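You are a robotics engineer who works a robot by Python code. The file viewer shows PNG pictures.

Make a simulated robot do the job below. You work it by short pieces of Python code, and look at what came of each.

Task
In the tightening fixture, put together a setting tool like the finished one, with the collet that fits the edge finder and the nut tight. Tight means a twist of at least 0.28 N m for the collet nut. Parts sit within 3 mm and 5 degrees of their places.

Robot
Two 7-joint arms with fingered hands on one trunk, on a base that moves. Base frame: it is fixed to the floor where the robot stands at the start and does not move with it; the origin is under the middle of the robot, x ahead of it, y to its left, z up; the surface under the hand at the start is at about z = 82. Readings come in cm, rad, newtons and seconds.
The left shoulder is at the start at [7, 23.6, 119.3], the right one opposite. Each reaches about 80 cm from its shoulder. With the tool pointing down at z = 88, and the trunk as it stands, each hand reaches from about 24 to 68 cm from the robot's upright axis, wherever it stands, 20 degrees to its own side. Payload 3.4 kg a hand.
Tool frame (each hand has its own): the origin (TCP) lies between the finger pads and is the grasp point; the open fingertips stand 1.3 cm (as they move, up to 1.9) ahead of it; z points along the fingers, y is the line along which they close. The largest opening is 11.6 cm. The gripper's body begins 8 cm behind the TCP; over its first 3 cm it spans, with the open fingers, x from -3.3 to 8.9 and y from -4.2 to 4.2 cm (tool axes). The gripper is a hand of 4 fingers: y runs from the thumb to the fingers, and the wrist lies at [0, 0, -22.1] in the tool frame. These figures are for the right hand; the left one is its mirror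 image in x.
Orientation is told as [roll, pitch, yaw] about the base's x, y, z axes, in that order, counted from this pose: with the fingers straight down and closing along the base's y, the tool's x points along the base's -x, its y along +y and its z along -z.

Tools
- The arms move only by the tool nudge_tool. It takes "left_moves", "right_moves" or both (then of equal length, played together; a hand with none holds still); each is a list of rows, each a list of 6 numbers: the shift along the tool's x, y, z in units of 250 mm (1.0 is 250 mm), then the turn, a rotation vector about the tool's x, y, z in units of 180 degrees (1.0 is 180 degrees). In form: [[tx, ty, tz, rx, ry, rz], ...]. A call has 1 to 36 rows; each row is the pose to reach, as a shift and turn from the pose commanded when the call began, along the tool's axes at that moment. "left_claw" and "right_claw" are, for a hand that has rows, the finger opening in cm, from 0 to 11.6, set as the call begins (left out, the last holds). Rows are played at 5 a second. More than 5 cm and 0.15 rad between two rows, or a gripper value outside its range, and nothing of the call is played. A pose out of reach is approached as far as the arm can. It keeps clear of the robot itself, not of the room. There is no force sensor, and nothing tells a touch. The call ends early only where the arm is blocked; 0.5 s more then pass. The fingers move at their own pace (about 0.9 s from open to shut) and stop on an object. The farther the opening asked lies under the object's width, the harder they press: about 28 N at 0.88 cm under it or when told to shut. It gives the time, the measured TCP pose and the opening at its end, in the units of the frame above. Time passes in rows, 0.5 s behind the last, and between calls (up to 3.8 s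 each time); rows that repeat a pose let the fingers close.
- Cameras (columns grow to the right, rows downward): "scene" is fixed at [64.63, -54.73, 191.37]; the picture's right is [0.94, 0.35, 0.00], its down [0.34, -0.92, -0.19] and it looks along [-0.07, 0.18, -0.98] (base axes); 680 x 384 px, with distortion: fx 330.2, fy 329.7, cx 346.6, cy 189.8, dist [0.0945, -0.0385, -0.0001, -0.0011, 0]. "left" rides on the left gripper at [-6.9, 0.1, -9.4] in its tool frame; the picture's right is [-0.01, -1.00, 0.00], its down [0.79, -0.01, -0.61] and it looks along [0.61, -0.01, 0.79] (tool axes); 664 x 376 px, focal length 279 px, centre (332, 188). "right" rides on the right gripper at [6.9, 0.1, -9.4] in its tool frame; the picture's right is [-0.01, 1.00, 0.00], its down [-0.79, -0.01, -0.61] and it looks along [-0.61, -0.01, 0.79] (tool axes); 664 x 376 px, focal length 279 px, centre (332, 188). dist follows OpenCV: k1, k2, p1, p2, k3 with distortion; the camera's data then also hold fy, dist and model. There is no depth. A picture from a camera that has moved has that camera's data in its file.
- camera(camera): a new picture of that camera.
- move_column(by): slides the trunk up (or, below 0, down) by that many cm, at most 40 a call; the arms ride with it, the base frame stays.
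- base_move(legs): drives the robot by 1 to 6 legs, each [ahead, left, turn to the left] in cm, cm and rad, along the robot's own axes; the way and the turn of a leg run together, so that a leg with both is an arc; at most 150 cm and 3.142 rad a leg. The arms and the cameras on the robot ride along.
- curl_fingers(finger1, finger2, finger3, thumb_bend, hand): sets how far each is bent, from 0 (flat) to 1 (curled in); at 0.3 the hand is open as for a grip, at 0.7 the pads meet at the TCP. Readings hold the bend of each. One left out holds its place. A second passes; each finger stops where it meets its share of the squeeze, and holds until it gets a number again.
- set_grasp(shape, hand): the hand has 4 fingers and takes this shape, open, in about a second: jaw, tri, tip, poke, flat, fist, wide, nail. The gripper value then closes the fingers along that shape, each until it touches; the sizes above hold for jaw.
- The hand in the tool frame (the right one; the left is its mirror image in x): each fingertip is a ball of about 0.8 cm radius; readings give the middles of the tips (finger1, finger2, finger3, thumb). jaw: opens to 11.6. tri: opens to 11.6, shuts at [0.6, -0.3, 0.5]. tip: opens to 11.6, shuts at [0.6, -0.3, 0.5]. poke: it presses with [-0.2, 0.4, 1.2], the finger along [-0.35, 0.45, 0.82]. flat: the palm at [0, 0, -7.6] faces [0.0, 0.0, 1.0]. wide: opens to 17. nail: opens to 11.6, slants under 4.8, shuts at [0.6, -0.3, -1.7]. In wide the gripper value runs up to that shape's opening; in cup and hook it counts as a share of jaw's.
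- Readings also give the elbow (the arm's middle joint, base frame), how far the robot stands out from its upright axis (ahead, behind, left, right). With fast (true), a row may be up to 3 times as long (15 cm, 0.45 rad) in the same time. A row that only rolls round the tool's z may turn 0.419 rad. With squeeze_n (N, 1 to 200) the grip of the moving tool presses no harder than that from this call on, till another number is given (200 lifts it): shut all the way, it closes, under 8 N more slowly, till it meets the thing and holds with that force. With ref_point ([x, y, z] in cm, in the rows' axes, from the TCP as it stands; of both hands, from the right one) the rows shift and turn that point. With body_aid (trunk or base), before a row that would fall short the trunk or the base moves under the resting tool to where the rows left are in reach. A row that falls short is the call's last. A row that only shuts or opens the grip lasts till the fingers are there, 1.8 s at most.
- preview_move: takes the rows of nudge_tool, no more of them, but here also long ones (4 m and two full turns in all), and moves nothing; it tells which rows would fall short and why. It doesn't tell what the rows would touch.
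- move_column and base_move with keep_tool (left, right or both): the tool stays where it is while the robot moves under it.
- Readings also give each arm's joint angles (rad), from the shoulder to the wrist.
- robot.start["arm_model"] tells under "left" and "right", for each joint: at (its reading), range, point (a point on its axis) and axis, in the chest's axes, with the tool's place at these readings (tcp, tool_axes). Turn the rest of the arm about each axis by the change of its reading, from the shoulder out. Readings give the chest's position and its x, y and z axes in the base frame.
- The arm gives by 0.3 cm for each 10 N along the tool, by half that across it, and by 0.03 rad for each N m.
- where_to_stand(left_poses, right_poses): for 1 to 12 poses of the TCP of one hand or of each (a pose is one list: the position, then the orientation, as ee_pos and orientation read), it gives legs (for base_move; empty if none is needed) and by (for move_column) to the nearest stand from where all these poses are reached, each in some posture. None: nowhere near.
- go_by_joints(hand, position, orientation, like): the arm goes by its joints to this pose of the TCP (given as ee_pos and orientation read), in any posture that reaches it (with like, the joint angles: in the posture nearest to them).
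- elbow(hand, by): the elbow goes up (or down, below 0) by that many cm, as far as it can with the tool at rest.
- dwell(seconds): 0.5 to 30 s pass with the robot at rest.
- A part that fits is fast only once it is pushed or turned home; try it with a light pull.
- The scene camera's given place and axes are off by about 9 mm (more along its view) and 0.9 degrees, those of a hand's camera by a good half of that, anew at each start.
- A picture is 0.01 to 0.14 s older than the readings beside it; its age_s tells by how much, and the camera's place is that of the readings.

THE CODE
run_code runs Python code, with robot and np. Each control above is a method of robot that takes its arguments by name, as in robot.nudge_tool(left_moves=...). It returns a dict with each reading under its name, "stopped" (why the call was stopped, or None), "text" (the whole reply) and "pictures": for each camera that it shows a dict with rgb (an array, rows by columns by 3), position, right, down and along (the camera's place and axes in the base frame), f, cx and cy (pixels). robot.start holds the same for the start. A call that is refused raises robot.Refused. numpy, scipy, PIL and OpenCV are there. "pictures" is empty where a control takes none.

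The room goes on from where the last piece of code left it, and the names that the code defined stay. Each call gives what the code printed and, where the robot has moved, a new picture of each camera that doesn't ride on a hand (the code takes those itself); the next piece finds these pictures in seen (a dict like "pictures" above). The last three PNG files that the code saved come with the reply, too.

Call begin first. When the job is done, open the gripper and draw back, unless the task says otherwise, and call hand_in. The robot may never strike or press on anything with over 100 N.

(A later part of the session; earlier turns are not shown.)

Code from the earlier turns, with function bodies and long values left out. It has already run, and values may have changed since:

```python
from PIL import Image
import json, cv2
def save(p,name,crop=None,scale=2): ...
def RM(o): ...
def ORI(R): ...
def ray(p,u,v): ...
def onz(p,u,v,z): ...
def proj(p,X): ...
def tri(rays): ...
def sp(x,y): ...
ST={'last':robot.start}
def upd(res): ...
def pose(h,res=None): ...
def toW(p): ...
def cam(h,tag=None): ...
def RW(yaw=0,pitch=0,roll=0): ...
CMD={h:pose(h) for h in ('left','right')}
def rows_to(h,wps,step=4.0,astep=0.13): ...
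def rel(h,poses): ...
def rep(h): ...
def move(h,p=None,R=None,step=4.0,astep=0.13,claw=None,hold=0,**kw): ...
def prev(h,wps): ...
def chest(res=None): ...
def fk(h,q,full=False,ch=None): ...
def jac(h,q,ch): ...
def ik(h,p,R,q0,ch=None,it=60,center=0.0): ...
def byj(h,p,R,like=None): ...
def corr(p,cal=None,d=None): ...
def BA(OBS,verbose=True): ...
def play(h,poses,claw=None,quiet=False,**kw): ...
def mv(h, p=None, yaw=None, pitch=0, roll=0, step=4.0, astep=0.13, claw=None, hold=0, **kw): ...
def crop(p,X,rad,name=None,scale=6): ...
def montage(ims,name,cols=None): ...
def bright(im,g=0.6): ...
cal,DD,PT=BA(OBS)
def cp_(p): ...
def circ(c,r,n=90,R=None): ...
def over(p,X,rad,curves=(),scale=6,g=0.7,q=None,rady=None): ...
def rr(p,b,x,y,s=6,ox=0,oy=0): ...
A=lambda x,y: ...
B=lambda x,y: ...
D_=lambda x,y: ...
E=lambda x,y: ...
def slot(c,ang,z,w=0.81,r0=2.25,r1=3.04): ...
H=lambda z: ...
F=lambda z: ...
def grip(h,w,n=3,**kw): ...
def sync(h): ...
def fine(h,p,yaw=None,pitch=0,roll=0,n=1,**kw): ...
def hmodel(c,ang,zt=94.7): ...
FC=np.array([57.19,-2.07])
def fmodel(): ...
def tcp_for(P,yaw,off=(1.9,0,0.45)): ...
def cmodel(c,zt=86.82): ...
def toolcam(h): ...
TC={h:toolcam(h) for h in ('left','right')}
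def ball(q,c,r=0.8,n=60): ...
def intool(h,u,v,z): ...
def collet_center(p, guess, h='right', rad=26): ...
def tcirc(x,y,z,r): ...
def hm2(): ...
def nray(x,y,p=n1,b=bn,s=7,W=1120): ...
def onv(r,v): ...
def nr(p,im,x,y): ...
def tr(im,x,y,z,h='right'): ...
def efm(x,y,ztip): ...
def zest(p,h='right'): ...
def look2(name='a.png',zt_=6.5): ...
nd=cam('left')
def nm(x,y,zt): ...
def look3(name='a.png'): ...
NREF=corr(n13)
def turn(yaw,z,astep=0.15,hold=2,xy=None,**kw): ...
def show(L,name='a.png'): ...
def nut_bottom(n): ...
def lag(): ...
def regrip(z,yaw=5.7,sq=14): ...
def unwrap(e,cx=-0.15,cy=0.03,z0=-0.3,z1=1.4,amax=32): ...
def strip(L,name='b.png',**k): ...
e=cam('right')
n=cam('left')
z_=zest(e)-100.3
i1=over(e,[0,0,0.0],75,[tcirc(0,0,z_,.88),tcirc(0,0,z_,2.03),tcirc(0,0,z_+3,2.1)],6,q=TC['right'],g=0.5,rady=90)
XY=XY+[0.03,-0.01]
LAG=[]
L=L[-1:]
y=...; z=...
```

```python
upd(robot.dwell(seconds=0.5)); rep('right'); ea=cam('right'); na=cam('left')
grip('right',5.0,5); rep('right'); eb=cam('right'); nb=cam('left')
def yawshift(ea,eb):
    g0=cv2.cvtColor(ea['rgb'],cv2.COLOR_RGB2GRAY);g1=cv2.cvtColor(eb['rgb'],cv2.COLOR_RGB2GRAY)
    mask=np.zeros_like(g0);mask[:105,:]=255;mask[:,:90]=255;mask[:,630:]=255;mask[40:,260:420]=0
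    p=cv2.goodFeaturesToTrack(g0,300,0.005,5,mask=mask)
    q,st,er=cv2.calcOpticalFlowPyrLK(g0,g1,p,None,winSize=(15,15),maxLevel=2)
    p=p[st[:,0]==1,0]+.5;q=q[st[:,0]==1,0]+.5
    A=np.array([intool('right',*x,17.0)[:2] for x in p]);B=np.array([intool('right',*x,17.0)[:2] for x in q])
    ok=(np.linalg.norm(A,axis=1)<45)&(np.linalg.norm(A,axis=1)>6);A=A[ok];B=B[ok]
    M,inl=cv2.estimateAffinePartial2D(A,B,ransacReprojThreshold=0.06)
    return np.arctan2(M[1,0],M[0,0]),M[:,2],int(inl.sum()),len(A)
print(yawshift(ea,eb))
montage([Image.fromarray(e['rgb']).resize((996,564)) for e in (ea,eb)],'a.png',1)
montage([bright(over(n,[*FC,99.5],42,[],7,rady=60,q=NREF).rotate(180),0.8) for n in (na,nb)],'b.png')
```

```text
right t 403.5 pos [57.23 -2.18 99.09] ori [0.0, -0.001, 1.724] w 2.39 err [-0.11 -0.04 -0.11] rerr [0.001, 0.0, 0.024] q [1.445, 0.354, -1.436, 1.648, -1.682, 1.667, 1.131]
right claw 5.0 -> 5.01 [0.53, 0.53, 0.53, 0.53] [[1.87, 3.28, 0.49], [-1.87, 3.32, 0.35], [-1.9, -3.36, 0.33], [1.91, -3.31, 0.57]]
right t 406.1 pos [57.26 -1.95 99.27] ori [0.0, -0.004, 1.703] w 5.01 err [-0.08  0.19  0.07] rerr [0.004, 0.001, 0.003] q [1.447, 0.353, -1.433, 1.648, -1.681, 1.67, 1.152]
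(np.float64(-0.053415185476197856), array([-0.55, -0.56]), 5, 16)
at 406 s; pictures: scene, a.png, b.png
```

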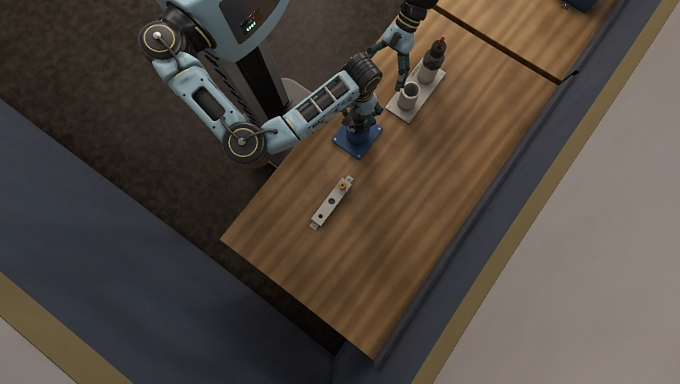

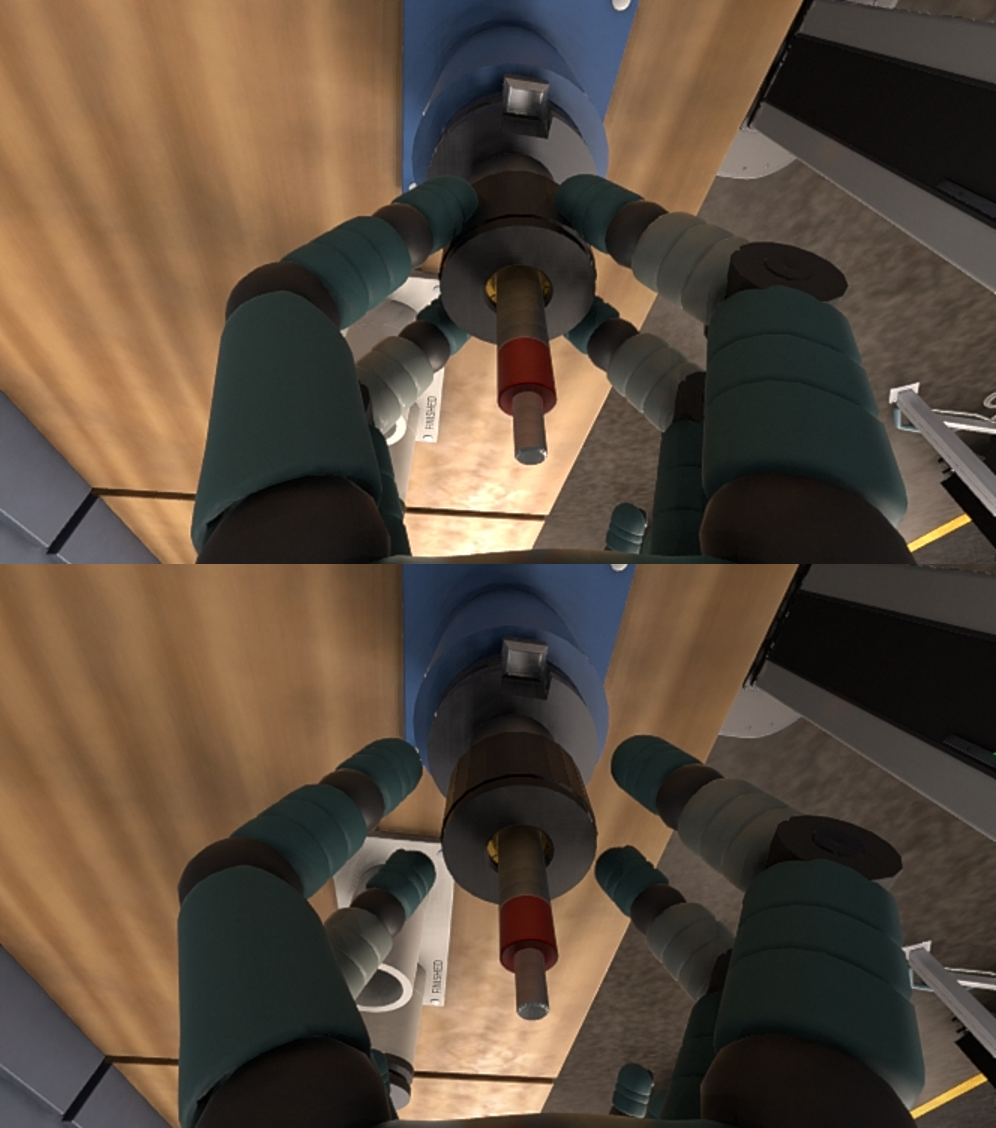

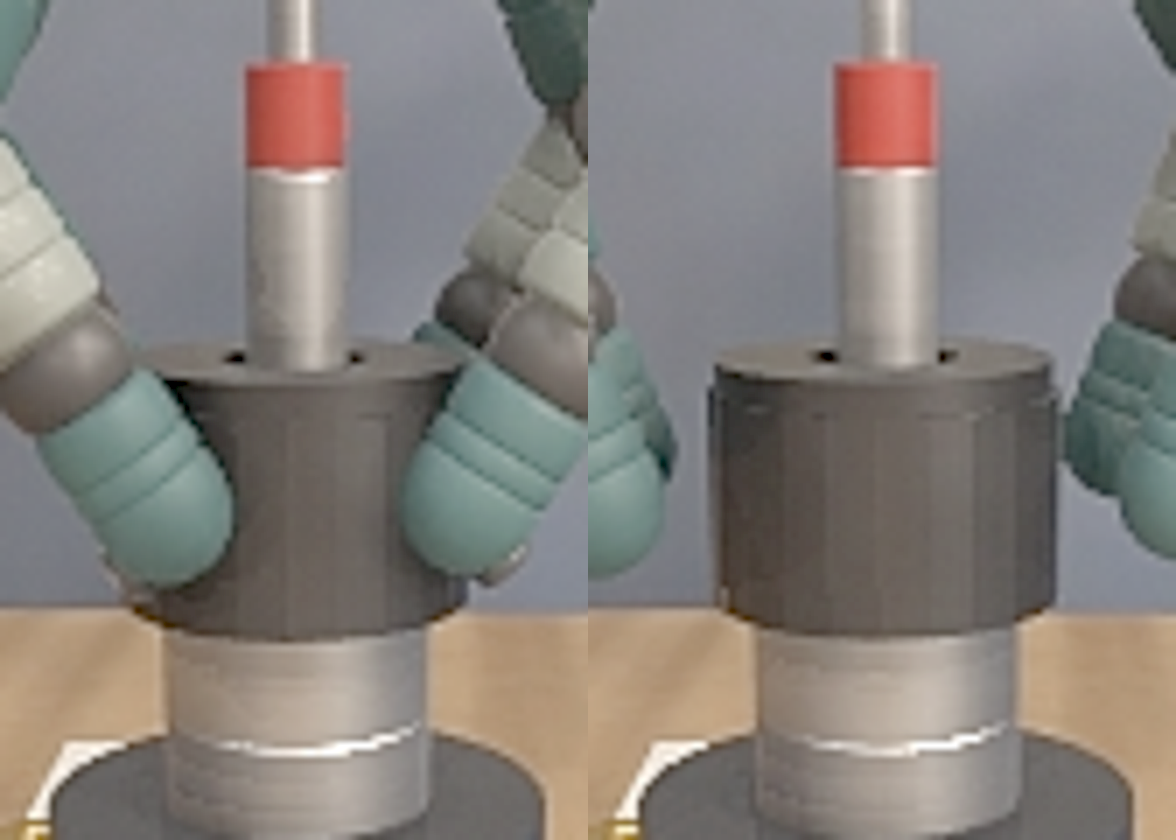

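```python
grip('right',3.4,2)
grip('right',0,6,squeeze_n=20); rep('right')
L=[(cam('right'),cam('left'))]
for k in range(6):
    y-=0.05
    L.append(turn(y,z,astep=0.03,quiet=True)); print('  yaw',round(y,2),'lag',round(lag(),4),pose('right')[0],ST['last']['right_joint angles'][6])
    if abs(lag())>0.029: break
strip(L,cx=0,amax=32)
montage([bright(over(n,[*FC,98.7],24,[],7,rady=24,q=NREF).rotate(180),0.7) for e,n in L],'a.png',4)
```

```text
right claw 3.4 -> 3.33 [0.58, 0.58, 0.58, 0.59] [[1.85, 2.48, 0.57], [-1.85, 2.6, 0.59], [-1.87, -2.51, 0.51], [1.95, -2.51, 0.47]]
right claw 0 -> 2.31 [0.63, 0.63, 0.64, 0.62] [[1.88, 1.94, 0.39], [-2.0, 1.76, 0.36], [-1.87, -1.74, 0.42], [1.89, -1.69, 0.42]]
right t 409.6 pos [57.22 -2.1  99.13] ori [0.001, -0.001, 1.707] w 2.31 err [-0.12  0.04 -0.07] rerr [0.001, 0.001, 0.007] q [1.447, 0.354, -1.435, 1.648, -1.681, 1.67, 1.145]
    nut bottom 97.268 tips [[1.88, 1.94, 0.39], [-1.9, 1.88, 0.44], [-1.87, -1.74, 0.42], [1.89, -1.69, 0.42]]
  yaw 1.65 lag 0.019 [57.24 -2.11 99.14] 1.18
    nut bottom 97.272 tips [[1.88, 1.94, 0.39], [-1.9, 1.88, 0.44], [-1.87, -1.74, 0.42], [1.92, -1.79, 0.42]]
  yaw 1.6 lag 0.023 [57.24 -2.11 99.14] 1.234
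    nut bottom 97.282 tips [[1.86, 1.86, 0.41], [-1.9, 1.88, 0.44], [-1.87, -1.74, 0.42], [1.92, -1.79, 0.42]]
  yaw 1.55 lag 0.021 [57.23 -2.11 99.14] 1.283
    nut bottom 97.269 tips [[1.86, 1.86, 0.41], [-1.9, 1.88, 0.44], [-1.87, -1.74, 0.42], [1.92, -1.79, 0.42]]
  yaw 1.5 lag 0.028 [57.23 -2.11 99.13] 1.326
    nut bottom 97.277 tips [[1.86, 1.86, 0.41], [-1.9, 1.88, 0.44], [-1.87, -1.74, 0.42], [1.92, -1.79, 0.42]]
  yaw 1.45 lag 0.023 [57.23 -2.11 99.14] 1.384
    nut bottom 97.266 tips [[1.86, 1.86, 0.41], [-1.9, 1.88, 0.44], [-1.87, -1.74, 0.42], [1.92, -1.79, 0.42]]
  yaw 1.4 lag 0.025 [57.23 -2.11 99.14] 1.428
at 416 s; pictures: scene, b.png, a.png
```

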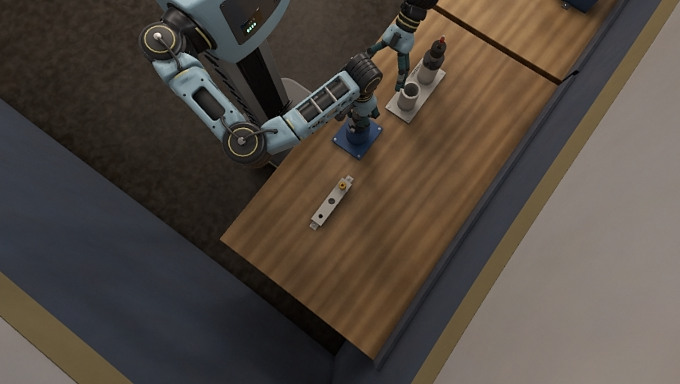

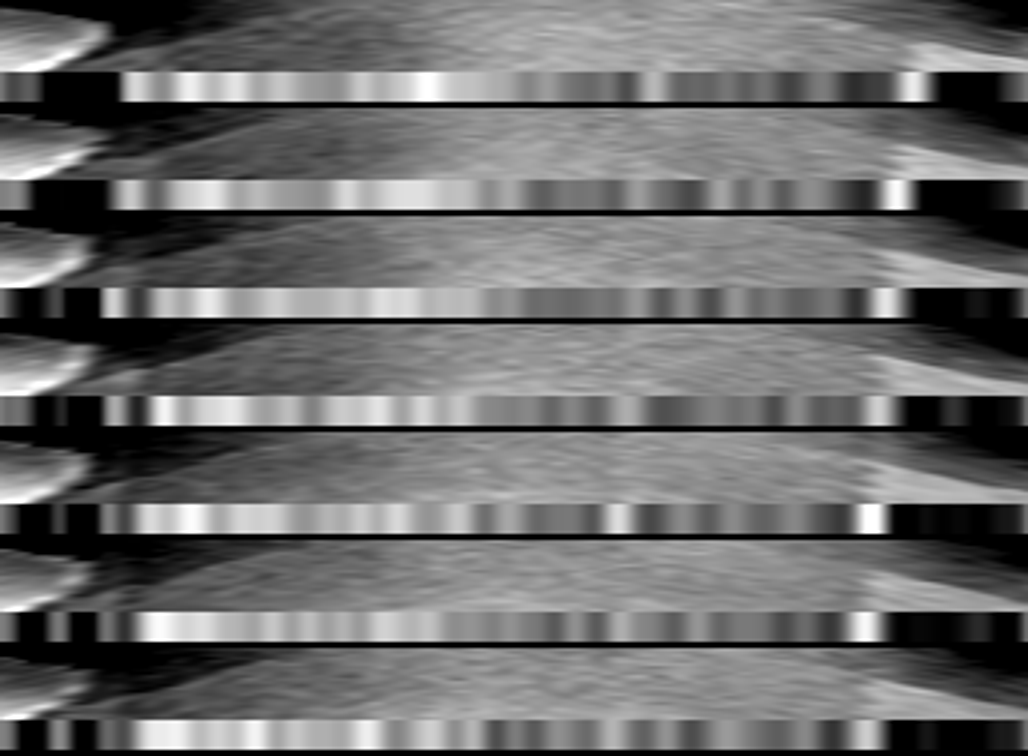

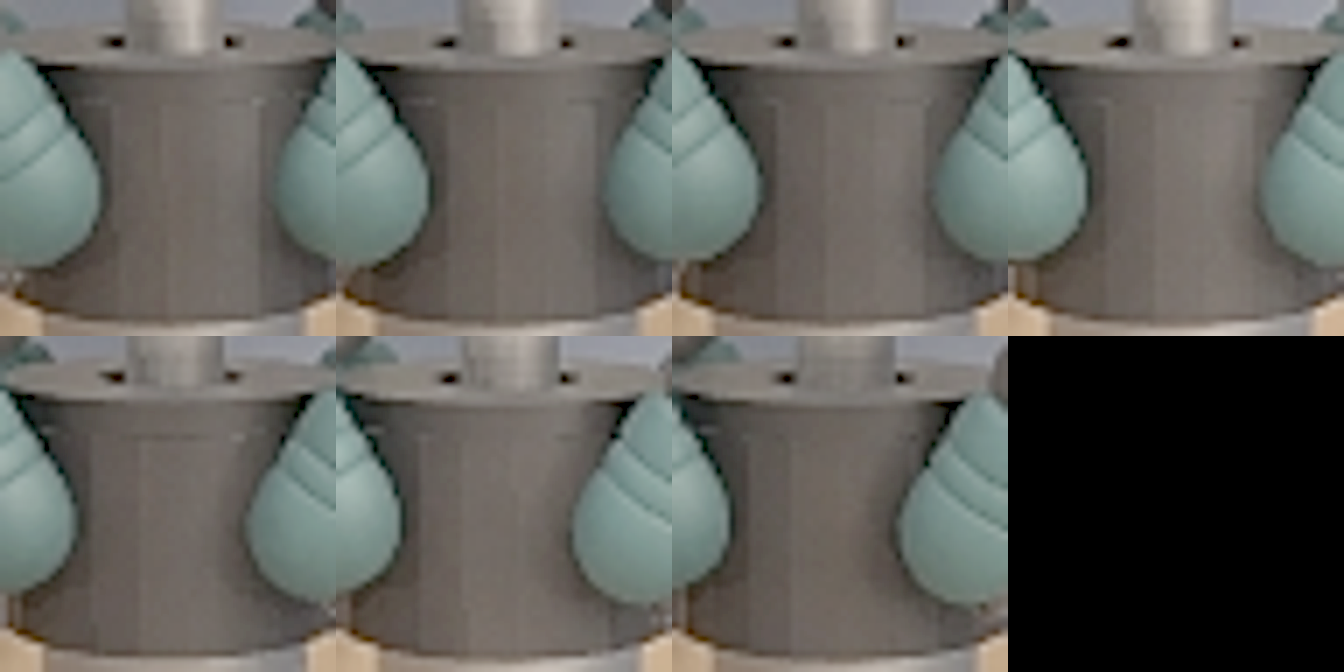

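```python
grip('right',5.0,5); rep('right')
mv('right',[XY[0],XY[1],109],step=1.2,hold=1)
mv('right',[FC[0]-1.9+0.05,FC[1]-0.05,109],np.pi,hold=1,claw=3.2)
nf=cam('left')
mv('right',[FC[0]-1.9+0.05,FC[1]-0.05,102.9],step=1.0,hold=3)
ef1=cam('right'); nf1=cam('left')
montage([over(nf,[*FC,99],50,[circ([*FC,104.8],.3),circ([*FC,100.24],2.03),circ([*FC,94.7],3.15)],5,rady=95).rotate(180),over(ef1,[1.9,0,0],50,efm(1.9,0,zest(ef1)-104.82),5,q=TC['right'],rady=95),over(nf1,[*FC,99],50,[],5,rady=95).rotate(180)],'a.png')
```

```text
right claw 5.0 -> 5.03 [0.53, 0.53, 0.53, 0.53] [[1.93, 3.33, 0.48], [-1.92, 3.31, 0.49], [-1.9, -3.28, 0.43], [1.76, -3.31, 0.4]]
right t 419.1 pos [57.3  -1.98 99.26] ori [0.005, 0.001, 1.404] w 5.03 err [-0.04  0.16  0.06] rerr [-0.0, 0.005, 0.004] q [1.47, 0.351, -1.45, 1.641, -1.658, 1.663, 1.45]
right t 421.7 pos [ 57.35  -2.11 108.96] ori [0.005, 0.001, 1.404] w 5.02 err [ 0.01  0.03 -0.04] rerr [-0.0, 0.005, 0.004] q [1.648, 0.328, -1.377, 1.59, -1.491, 1.789, 1.449]
right t 425.0 pos [ 55.2   -2.06 108.94] ori [0.004, -0.001, -3.138] w 3.23 err [-0.14  0.06 -0.06] rerr [-0.004, 0.001, 0.003] q [1.67, 0.354, -1.375, 1.677, -1.454, 1.791, -0.229]
right t 427.1 pos [ 55.29  -1.98 102.95] ori [0.004, -0.001, -3.139] w 3.23 err [-0.05  0.14  0.05] rerr [-0.004, 0.001, 0.002] q [1.573, 0.375, -1.454, 1.723, -1.555, 1.689, -0.223]
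at 427 s; pictures: scene, a.png
```

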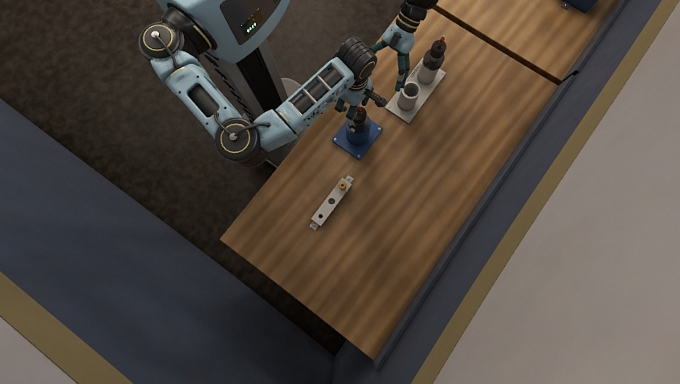

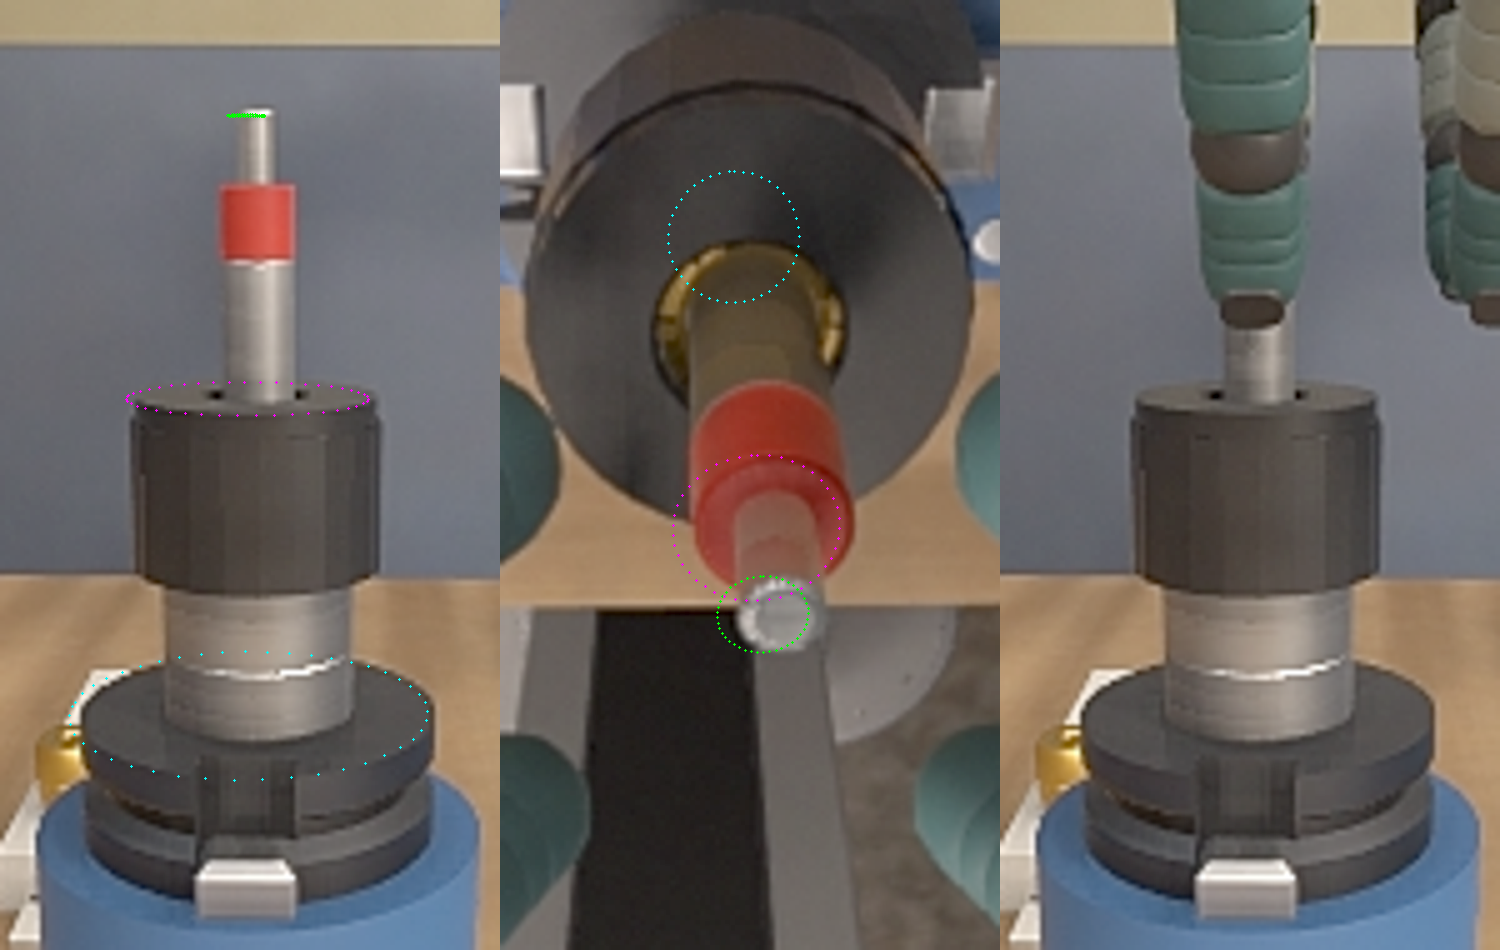

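```python
T=CMD['right'][0]+[-0.02,-0.13,0]
mv('right',T,hold=2,claw=1.8)
grip('right',0,8,squeeze_n=4)
pa_=cam('right'); qa=cam('left')
mv('right',T+[0,0,0.5],step=0.15,hold=3)
pb_=cam('right'); qb=cam('left')
mv('right',T+[0,0,0.05],step=0.2,hold=1)
grip('right',3.6,4)
mv('right',T+[0,0,7],step=1.2,hold=1)
qc=cam('left')
montage([over(p,[1.9,0,0],50,efm(1.9,0,zest(ef1)-104.82),5,q=TC['right'],rady=95) for p in (pa_,pb_)],'a.png')
montage([over(q,[*FC,99],40,[circ([*FC,104.8],.3),circ([*FC,100.24],2.03),circ([*FC,94.7],3.15)],5,rady=95,q=NREF).rotate(180) for q in (nf,qa,qb,qc)],'b.png')
```

```text
right t 428.4 pos [ 55.25  -2.23 103.01] ori [0.004, -0.001, -3.139] w 1.83 err [-0.07  0.02  0.11] rerr [-0.004, 0.001, 0.002] q [1.573, 0.38, -1.452, 1.73, -1.553, 1.689, -0.222]
right claw 0 -> 0.66 [0.68, 0.71, 0.71, 0.66] [[1.9, 1.09, 0.49], [-1.91, 0.67, 0.41], [-1.9, -0.64, 0.39], [1.81, -1.32, 0.33]]
right t 432.0 pos [ 55.34  -2.26 103.49] ori [0.004, -0.003, -3.139] w 0.65 err [ 0.02 -0.01  0.09] rerr [-0.004, 0.003, 0.002] q [1.58, 0.375, -1.447, 1.723, -1.546, 1.698, -0.223]
right t 433.2 pos [ 55.29  -2.12 103.  ] ori [0.004, -0.001, -3.139] w 0.66 err [-0.03  0.13  0.05] rerr [-0.004, 0.001, 0.002] q [1.571, 0.379, -1.452, 1.728, -1.555, 1.689, -0.222]
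right claw 3.6 -> 3.67 [0.57, 0.58, 0.58, 0.58] [[1.9, 2.6, 0.35], [-1.98, 2.61, 0.37], [-1.88, -2.57, 0.36], [1.79, -2.5, 0.49]]
right t 436.8 pos [ 55.42  -2.14 109.78] ori [0.004, -0.001, -3.139] w 3.67 err [ 0.1   0.11 -0.12] rerr [-0.004, 0.001, 0.002] q [1.703, 0.356, -1.391, 1.669, -1.424, 1.784, -0.232]
at 437 s; pictures: scene, a.png, b.png
```

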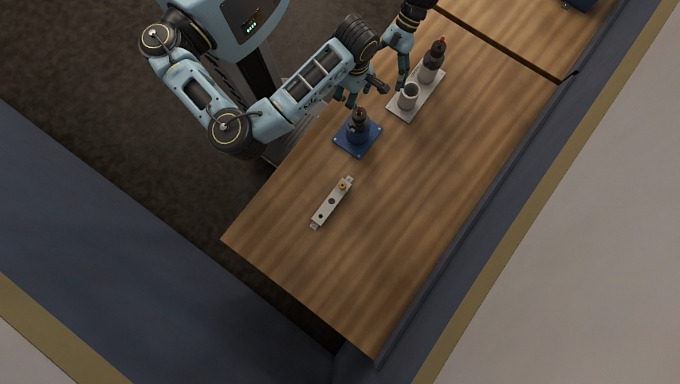

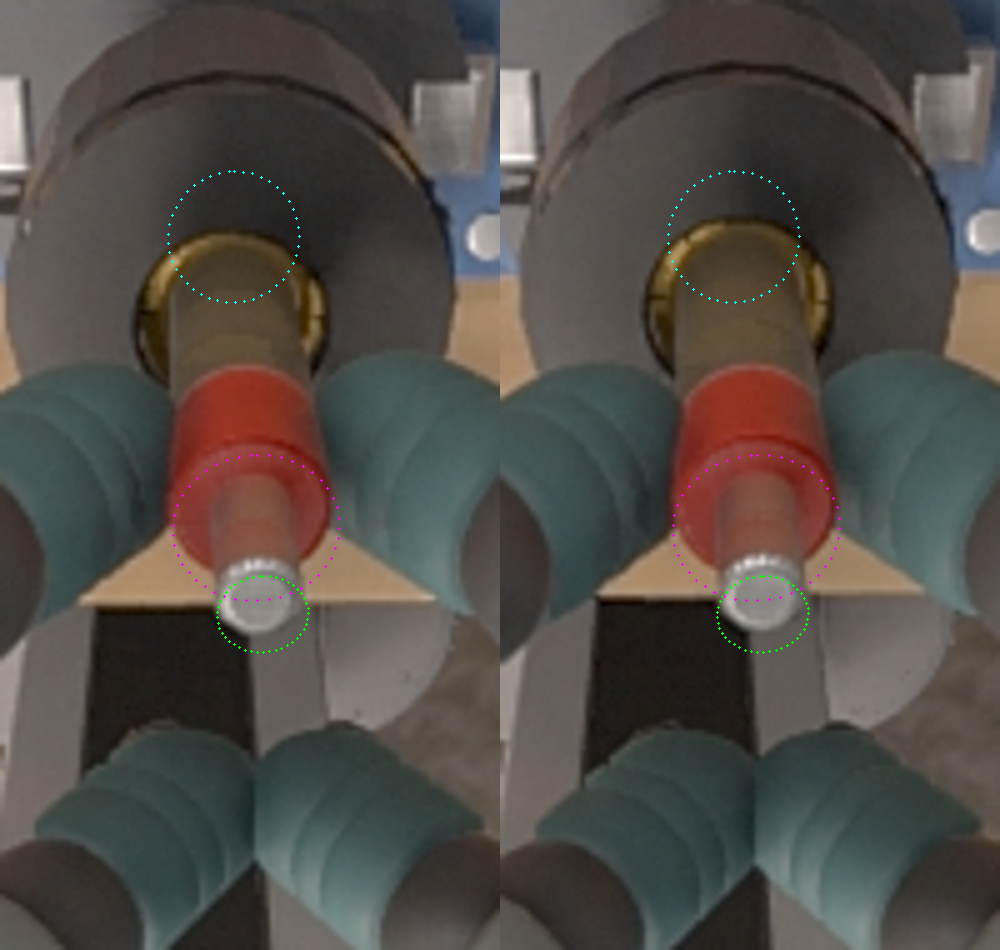

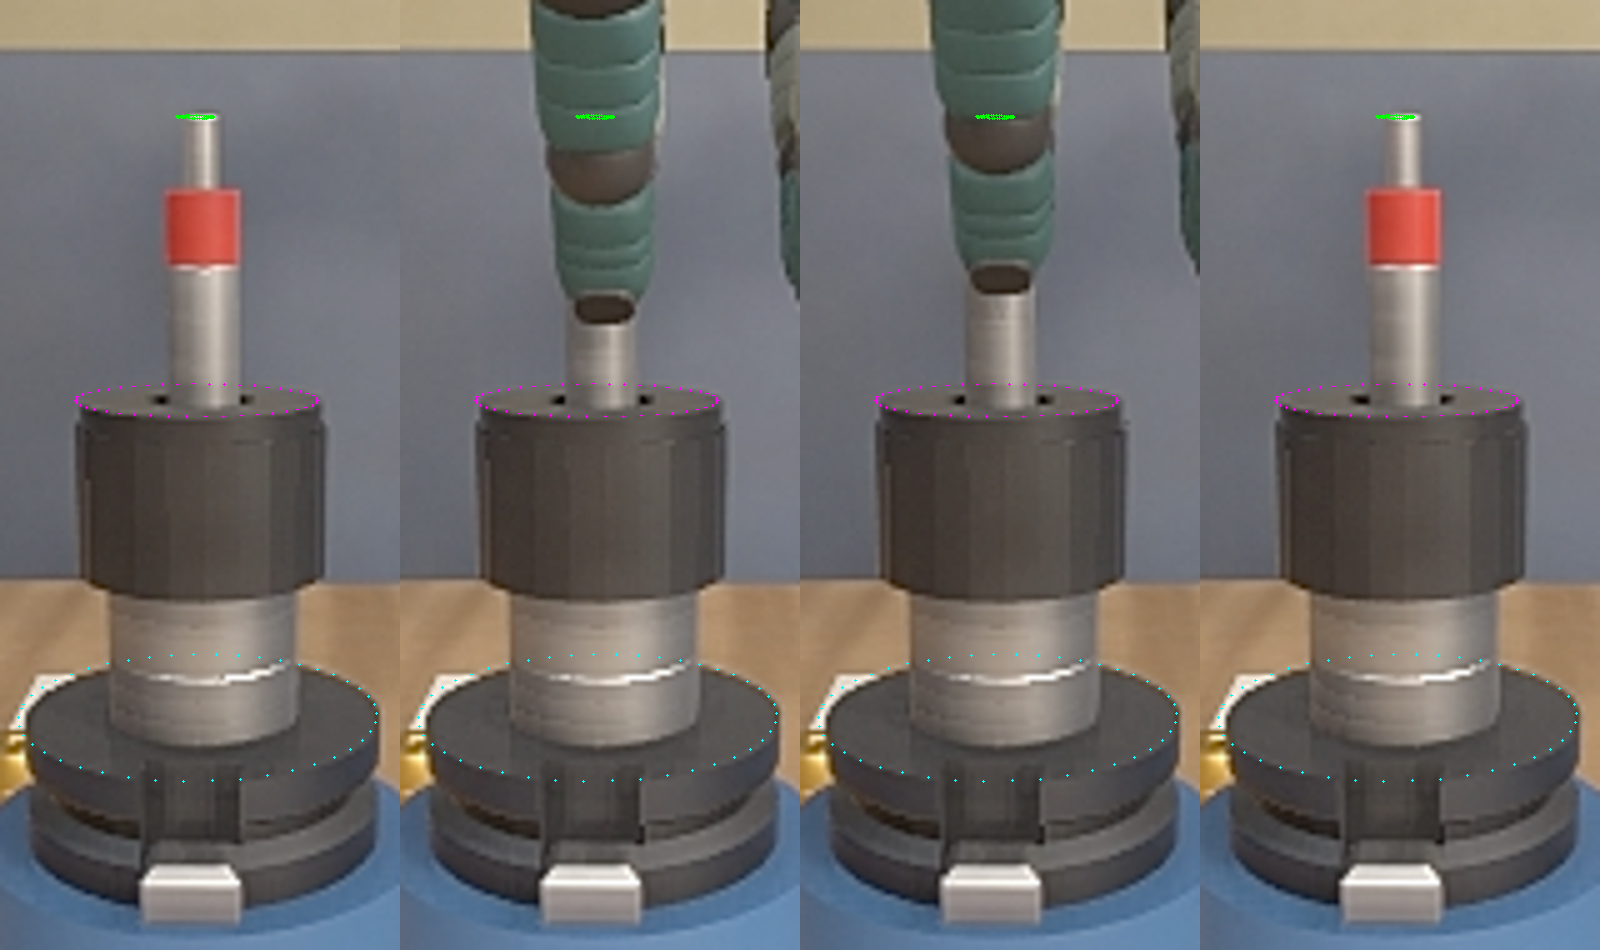

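```python
def tipz(n):
    g=n['rgb'].astype(float); red=g[...,0]-0.5*(g[...,1]+g[...,2])
    u,v=proj(NREF,[57.08,FC[1]+0.6,103.1])[0]; col=red[int(v)-14:int(v)+15,int(u)-3:int(u)+4].mean(1); w=np.clip((col-15)/(np.median(col[col>60])-15),0,1)
    vv=int(v)-14+0.5+(w*np.arange(len(w))).sum()/w.sum()
    return round(float(onv(ray(NREF,u,vv),FC[1]+0.6)[2]),3)
print('red band middle before',tipz(nd),tipz(nf),tipz(qc))
T=np.array([T[0]+0.02,T[1]+0.02,102.9])
mv('right',T,step=1.2,hold=3,claw=2.4)
e=cam('right'); over(e,[1.9,0,0],50,efm(1.9,0,zest(e)-104.82),5,q=TC['right'],rady=95).save('a.png')
```

```text
red band middle before 103.02 103.067 103.085
right t 438.7 pos [ 55.34  -2.25 102.89] ori [0.004, -0.001, -3.139] w 2.23 err [-0.   -0.02 -0.01] rerr [-0.004, 0.001, 0.002] q [1.592, 0.38, -1.478, 1.726, -1.539, 1.669, -0.223]
at 439 s; pictures: scene, a.png
```

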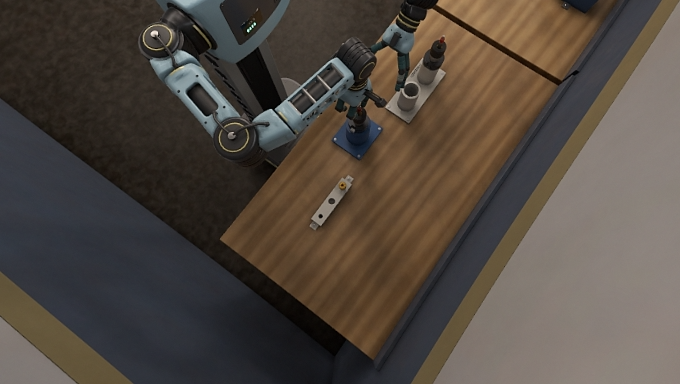

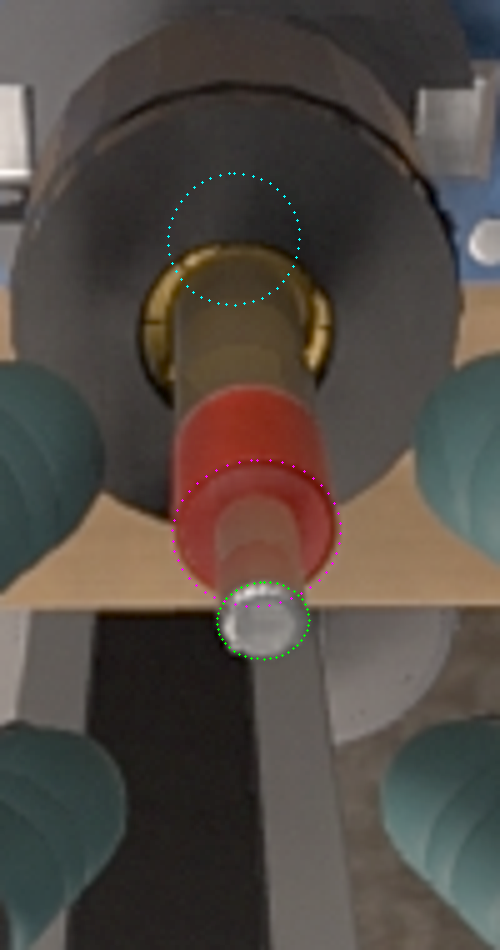

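```python
grip('right',0,6,squeeze_n=20); r0=cam('right'); rep('right')
mv('right',T+[0,0,-0.55],step=0.12,hold=3); r1=cam('right')
mv('right',T+[0,0,-0.05],step=0.2,hold=1)
grip('right',2.4,3); r2=cam('right')
grip('right',0,8,squeeze_n=4); r3=cam('right')
mv('right',T+[0,0,0.3],step=0.12,hold=3); r4=cam('right')
mv('right',T+[0,0,-0.15],step=0.15,hold=2)
grip('right',3.6,4)
mv('right',T+[0,0,7],step=1.2,hold=1)
qd=cam('left'); print(tipz(qd),nut_bottom(qd))
montage([over(p,[1.9,0,0],40,efm(1.9,0,-1.95),4,q=TC['right'],rady=95) for p in (r0,r1,r2,r3,r4)],'a.png')
```

```text
right claw 0 -> 0.22 [0.68, 0.72, 0.71, 0.69] [[1.91, 1.05, 0.57], [-1.91, 0.34, 0.39], [-1.97, -0.59, 0.41], [1.8, -0.98, 0.49]]
right t 440.7 pos [ 55.33  -2.23 102.86] ori [0.004, -0.003, -3.139] w 0.22 err [-0.01  0.   -0.04] rerr [-0.004, 0.003, 0.002] q [1.592, 0.38, -1.478, 1.726, -1.538, 1.669, -0.225]
right t 442.4 pos [ 55.31  -2.16 102.69] ori [0.003, 0.005, -3.137] w 0.21 err [-0.03  0.07  0.34] rerr [-0.003, -0.005, 0.004] q [1.59, 0.38, -1.482, 1.728, -1.546, 1.663, -0.222]
right t 443.6 pos [ 55.22  -2.06 102.76] ori [0.004, -0.002, -3.14] w 0.21 err [-0.12  0.17 -0.09] rerr [-0.004, 0.002, 0.001] q [1.592, 0.379, -1.478, 1.728, -1.539, 1.669, -0.222]
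right claw 2.4 -> 2.47 [0.62, 0.62, 0.62, 0.62] [[1.88, 1.99, 0.37], [-1.81, 2.02, 0.47], [-1.84, -1.93, 0.42], [1.8, -1.99, 0.45]]
right claw 0 -> 0.48 [0.67, 0.71, 0.7, 0.67] [[1.92, 1.32, 0.37], [-1.89, 0.5, 0.41], [-1.85, -0.84, 0.52], [1.87, -1.05, 0.4]]
right t 448.8 pos [ 55.29  -2.04 103.23] ori [0.004, -0.002, -3.14] w 0.48 err [-0.05  0.19  0.03] rerr [-0.004, 0.002, 0.001] q [1.595, 0.379, -1.475, 1.724, -1.534, 1.674, -0.222]
right t 449.9 pos [ 55.25  -2.1  102.8 ] ori [0.004, -0.002, -3.14] w 0.47 err [-0.09  0.13  0.05] rerr [-0.004, 0.002, 0.001] q [1.59, 0.38, -1.478, 1.724, -1.539, 1.669, -0.225]
right claw 3.6 -> 3.62 [0.58, 0.58, 0.58, 0.57] [[1.87, 2.57, 0.44], [-1.91, 2.55, 0.46], [-1.9, -2.6, 0.48], [1.82, -2.55, 0.56]]
right t 453.5 pos [ 55.28  -2.08 109.99] ori [0.004, -0.002, -3.14] w 3.62 err [-0.06  0.15  0.09] rerr [-0.004, 0.002, 0.001] q [1.686, 0.354, -1.391, 1.672, -1.442, 1.778, -0.23]
103.067 97.285
at 453 s; pictures: scene, a.png
```

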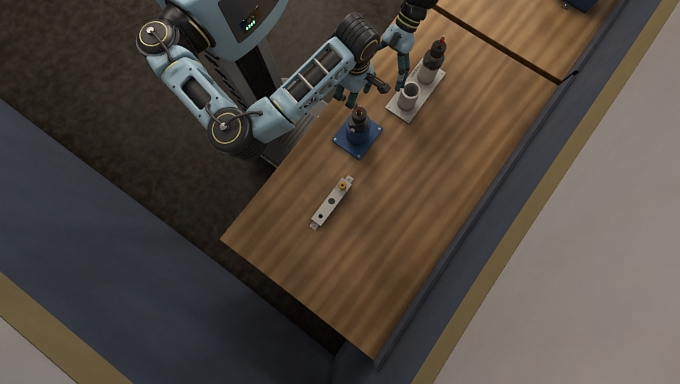

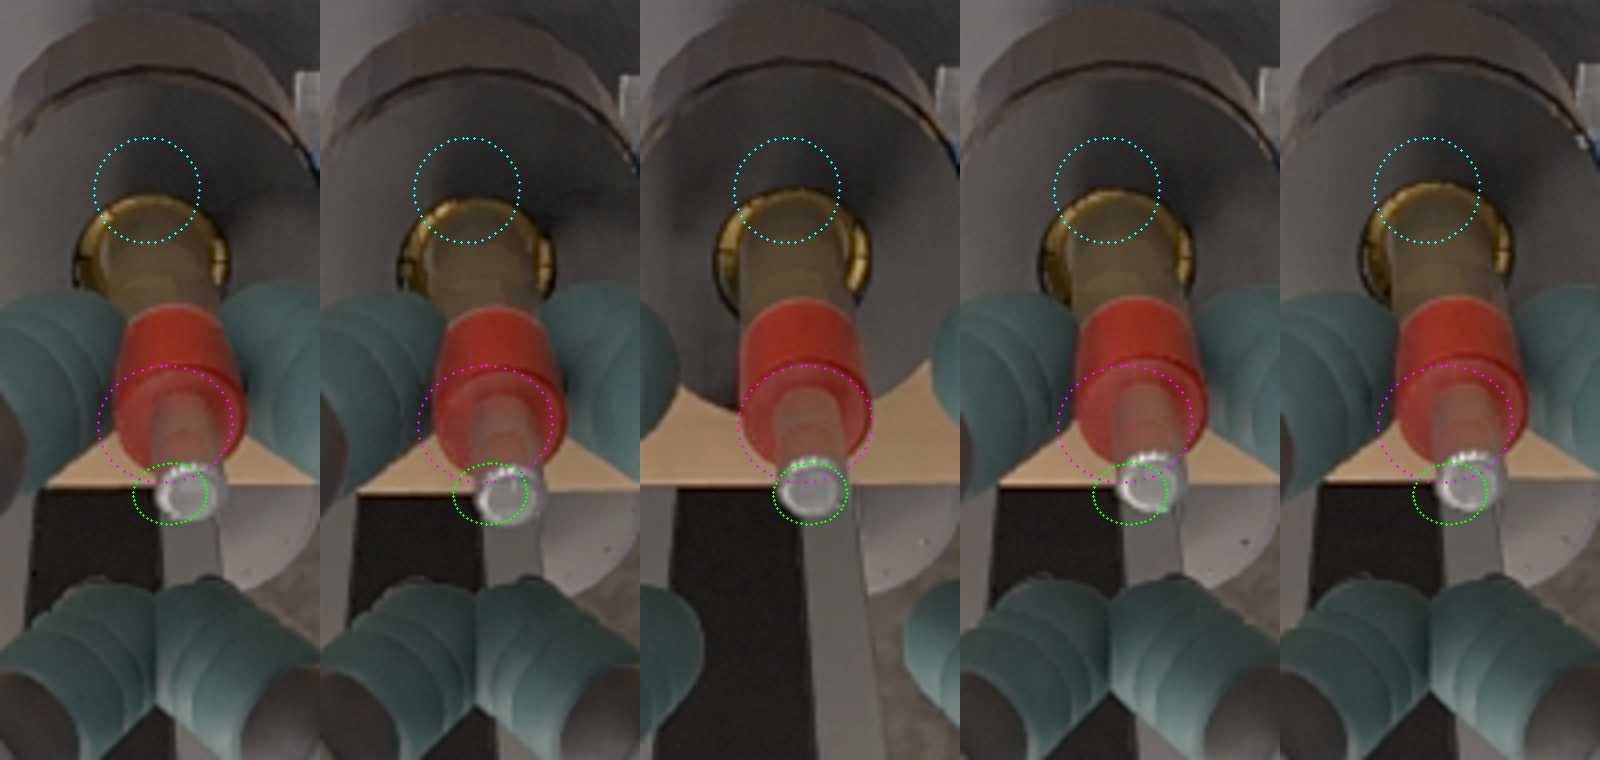

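```python
mv('right',CMD['right'][0]+[0,0,4],step=2,claw=11.6)
mv('right',[52,-30,114],np.pi/2,step=3,hold=1)
mv('left',[53,12,112],np.pi/2,step=2)
mv('left',[48,14,110],np.pi,step=2,hold=3); z1=cam('left')
mv('left',[47,26,110],np.pi,step=2,hold=3); z2=cam('left')
mv('left',[46,-1,110],np.pi,step=2.5,hold=3); z3=cam('left')
def tm(c): return [circ([*c,104.82],.3),circ([*c,100.24],2.03),circ([*c,97.25],2.1),circ([*c,94.7],3.15)]
FN=PT['fN'][:2]
montage([over(z3,[*FC,99],45,tm(FC),7,rady=75).rotate(180),over(z2,[*FN,99],45,tm(FN),7,rady=75).rotate(180)],'a.png')
Image.fromarray(z1['rgb']).resize((1328,752),Image.LANCZOS).rotate(180).save('b.png')
```

```text
right t 454.4 pos [ 55.45  -2.11 113.78] ori [0.004, -0.002, -3.14] w 11.5 err [ 0.11  0.12 -0.12] rerr [-0.004, 0.002, 0.001] q [1.82, 0.344, -1.426, 1.613, -1.325, 1.785, -0.258]
right t 458.4 pos [ 51.83 -30.   114.04] ori [0.005, -0.0, 1.571] w 11.52 err [-0.17  0.    0.04] rerr [-0.0, 0.005, 0.0] q [1.887, 1.246, -1.459, 1.998, -1.295, 1.901, 0.805]
left t 460.3 pos [ 52.99  11.86 112.01] ori [-0.005, -0.001, 1.57] w 11.6 err [-0.01 -0.14  0.01] rerr [0.001, -0.005, -0.001] q [2.176, 0.684, -1.857, 1.93, -1.107, 1.518, 1.162]
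left t 463.5 pos [ 48.02  13.92 110.  ] ori [-0.005, 0.005, -3.139] w 11.6 err [ 0.02 -0.08  0.  ] rerr [0.005, -0.005, 0.002] q [2.396, 0.77, -2.075, 2.175, -1.042, 1.368, 2.772]
left t 465.6 pos [ 47.25  25.93 109.96] ori [0.001, 0.005, 3.14] w 11.6 err [ 0.25 -0.07 -0.04] rerr [-0.001, -0.005, -0.002] q [2.466, 1.26, -2.155, 2.272, -1.208, 1.623, 2.512]
left t 468.6 pos [ 46.25  -0.73 110.01] ori [-0.003, 0.004, 3.141] w 11.6 err [0.25 0.27 0.01] rerr [0.003, -0.004, -0.001] q [2.313, 0.258, -1.902, 1.93, -0.918, 1.265, 3.012]
at 469 s; pictures: scene, a.png, b.png
```

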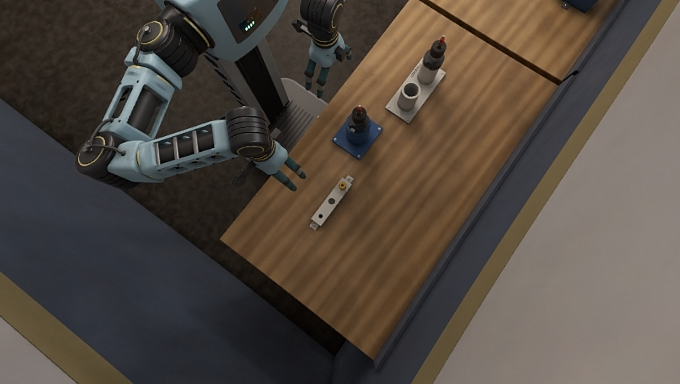

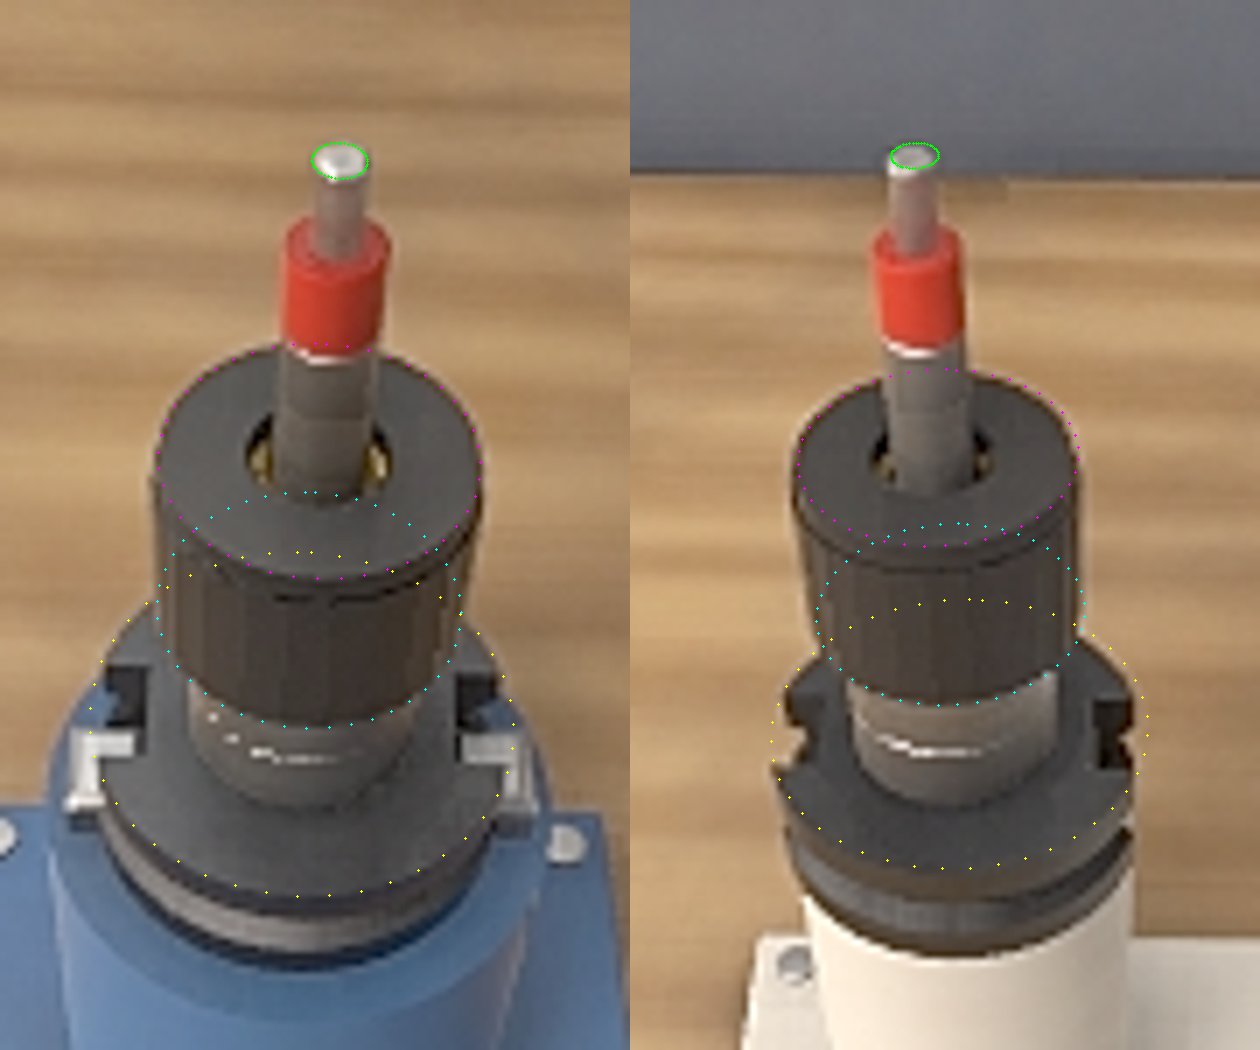

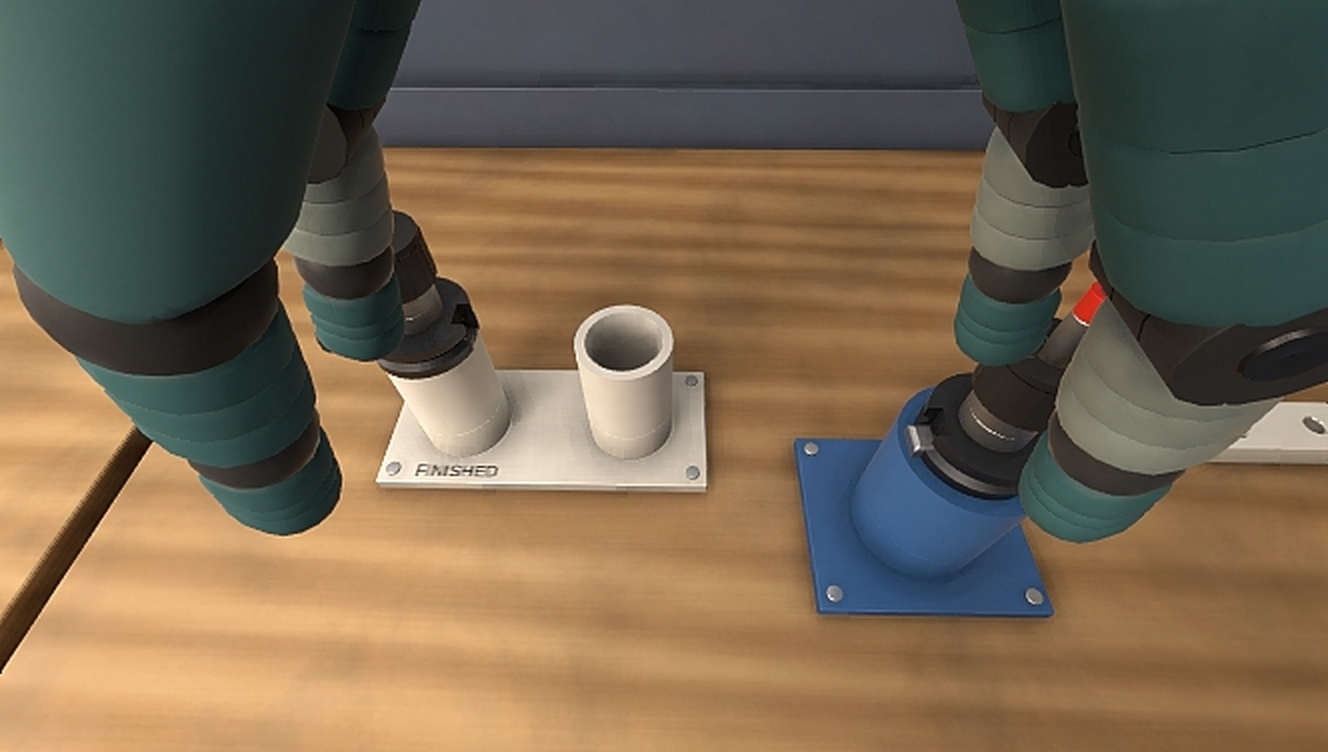

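```python
mv('left',[48,18,118],np.pi*0.75,step=3,hold=1)
upd(robot.dwell(seconds=1))
save(cam('scene'),'a.png',(280,20,480,280),4)
```

```text
left t 470.6 pos [ 47.99  17.92 117.75] ori [-0.006, 0.005, 2.357] w 11.6 err [-0.01 -0.08 -0.25] rerr [0.001, -0.008, 0.001] q [2.367, 0.93, -1.827, 2.08, -0.984, 1.686, 1.909]
at 472 s; pictures: scene, a.png
```

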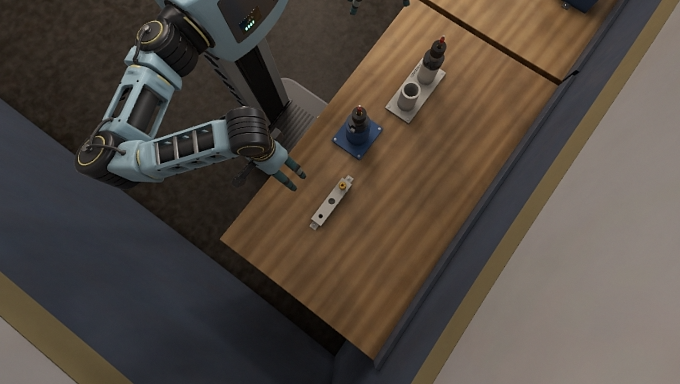

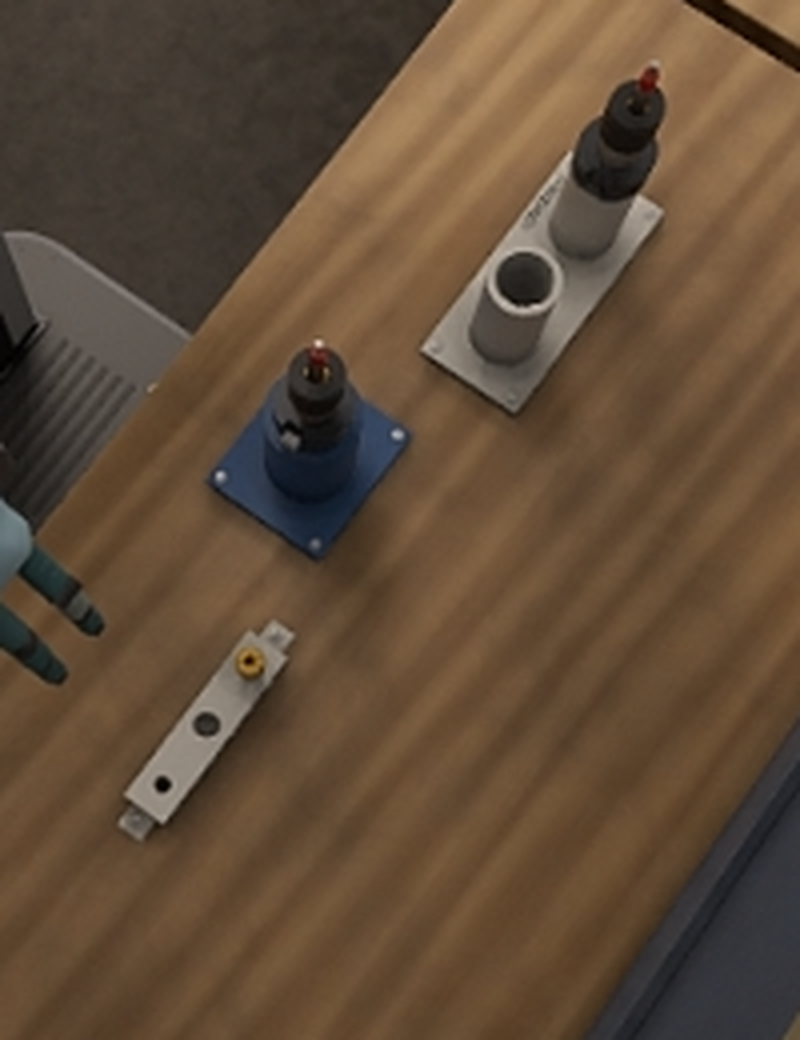

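Request:
hand_in()

```text
Handed in.
```

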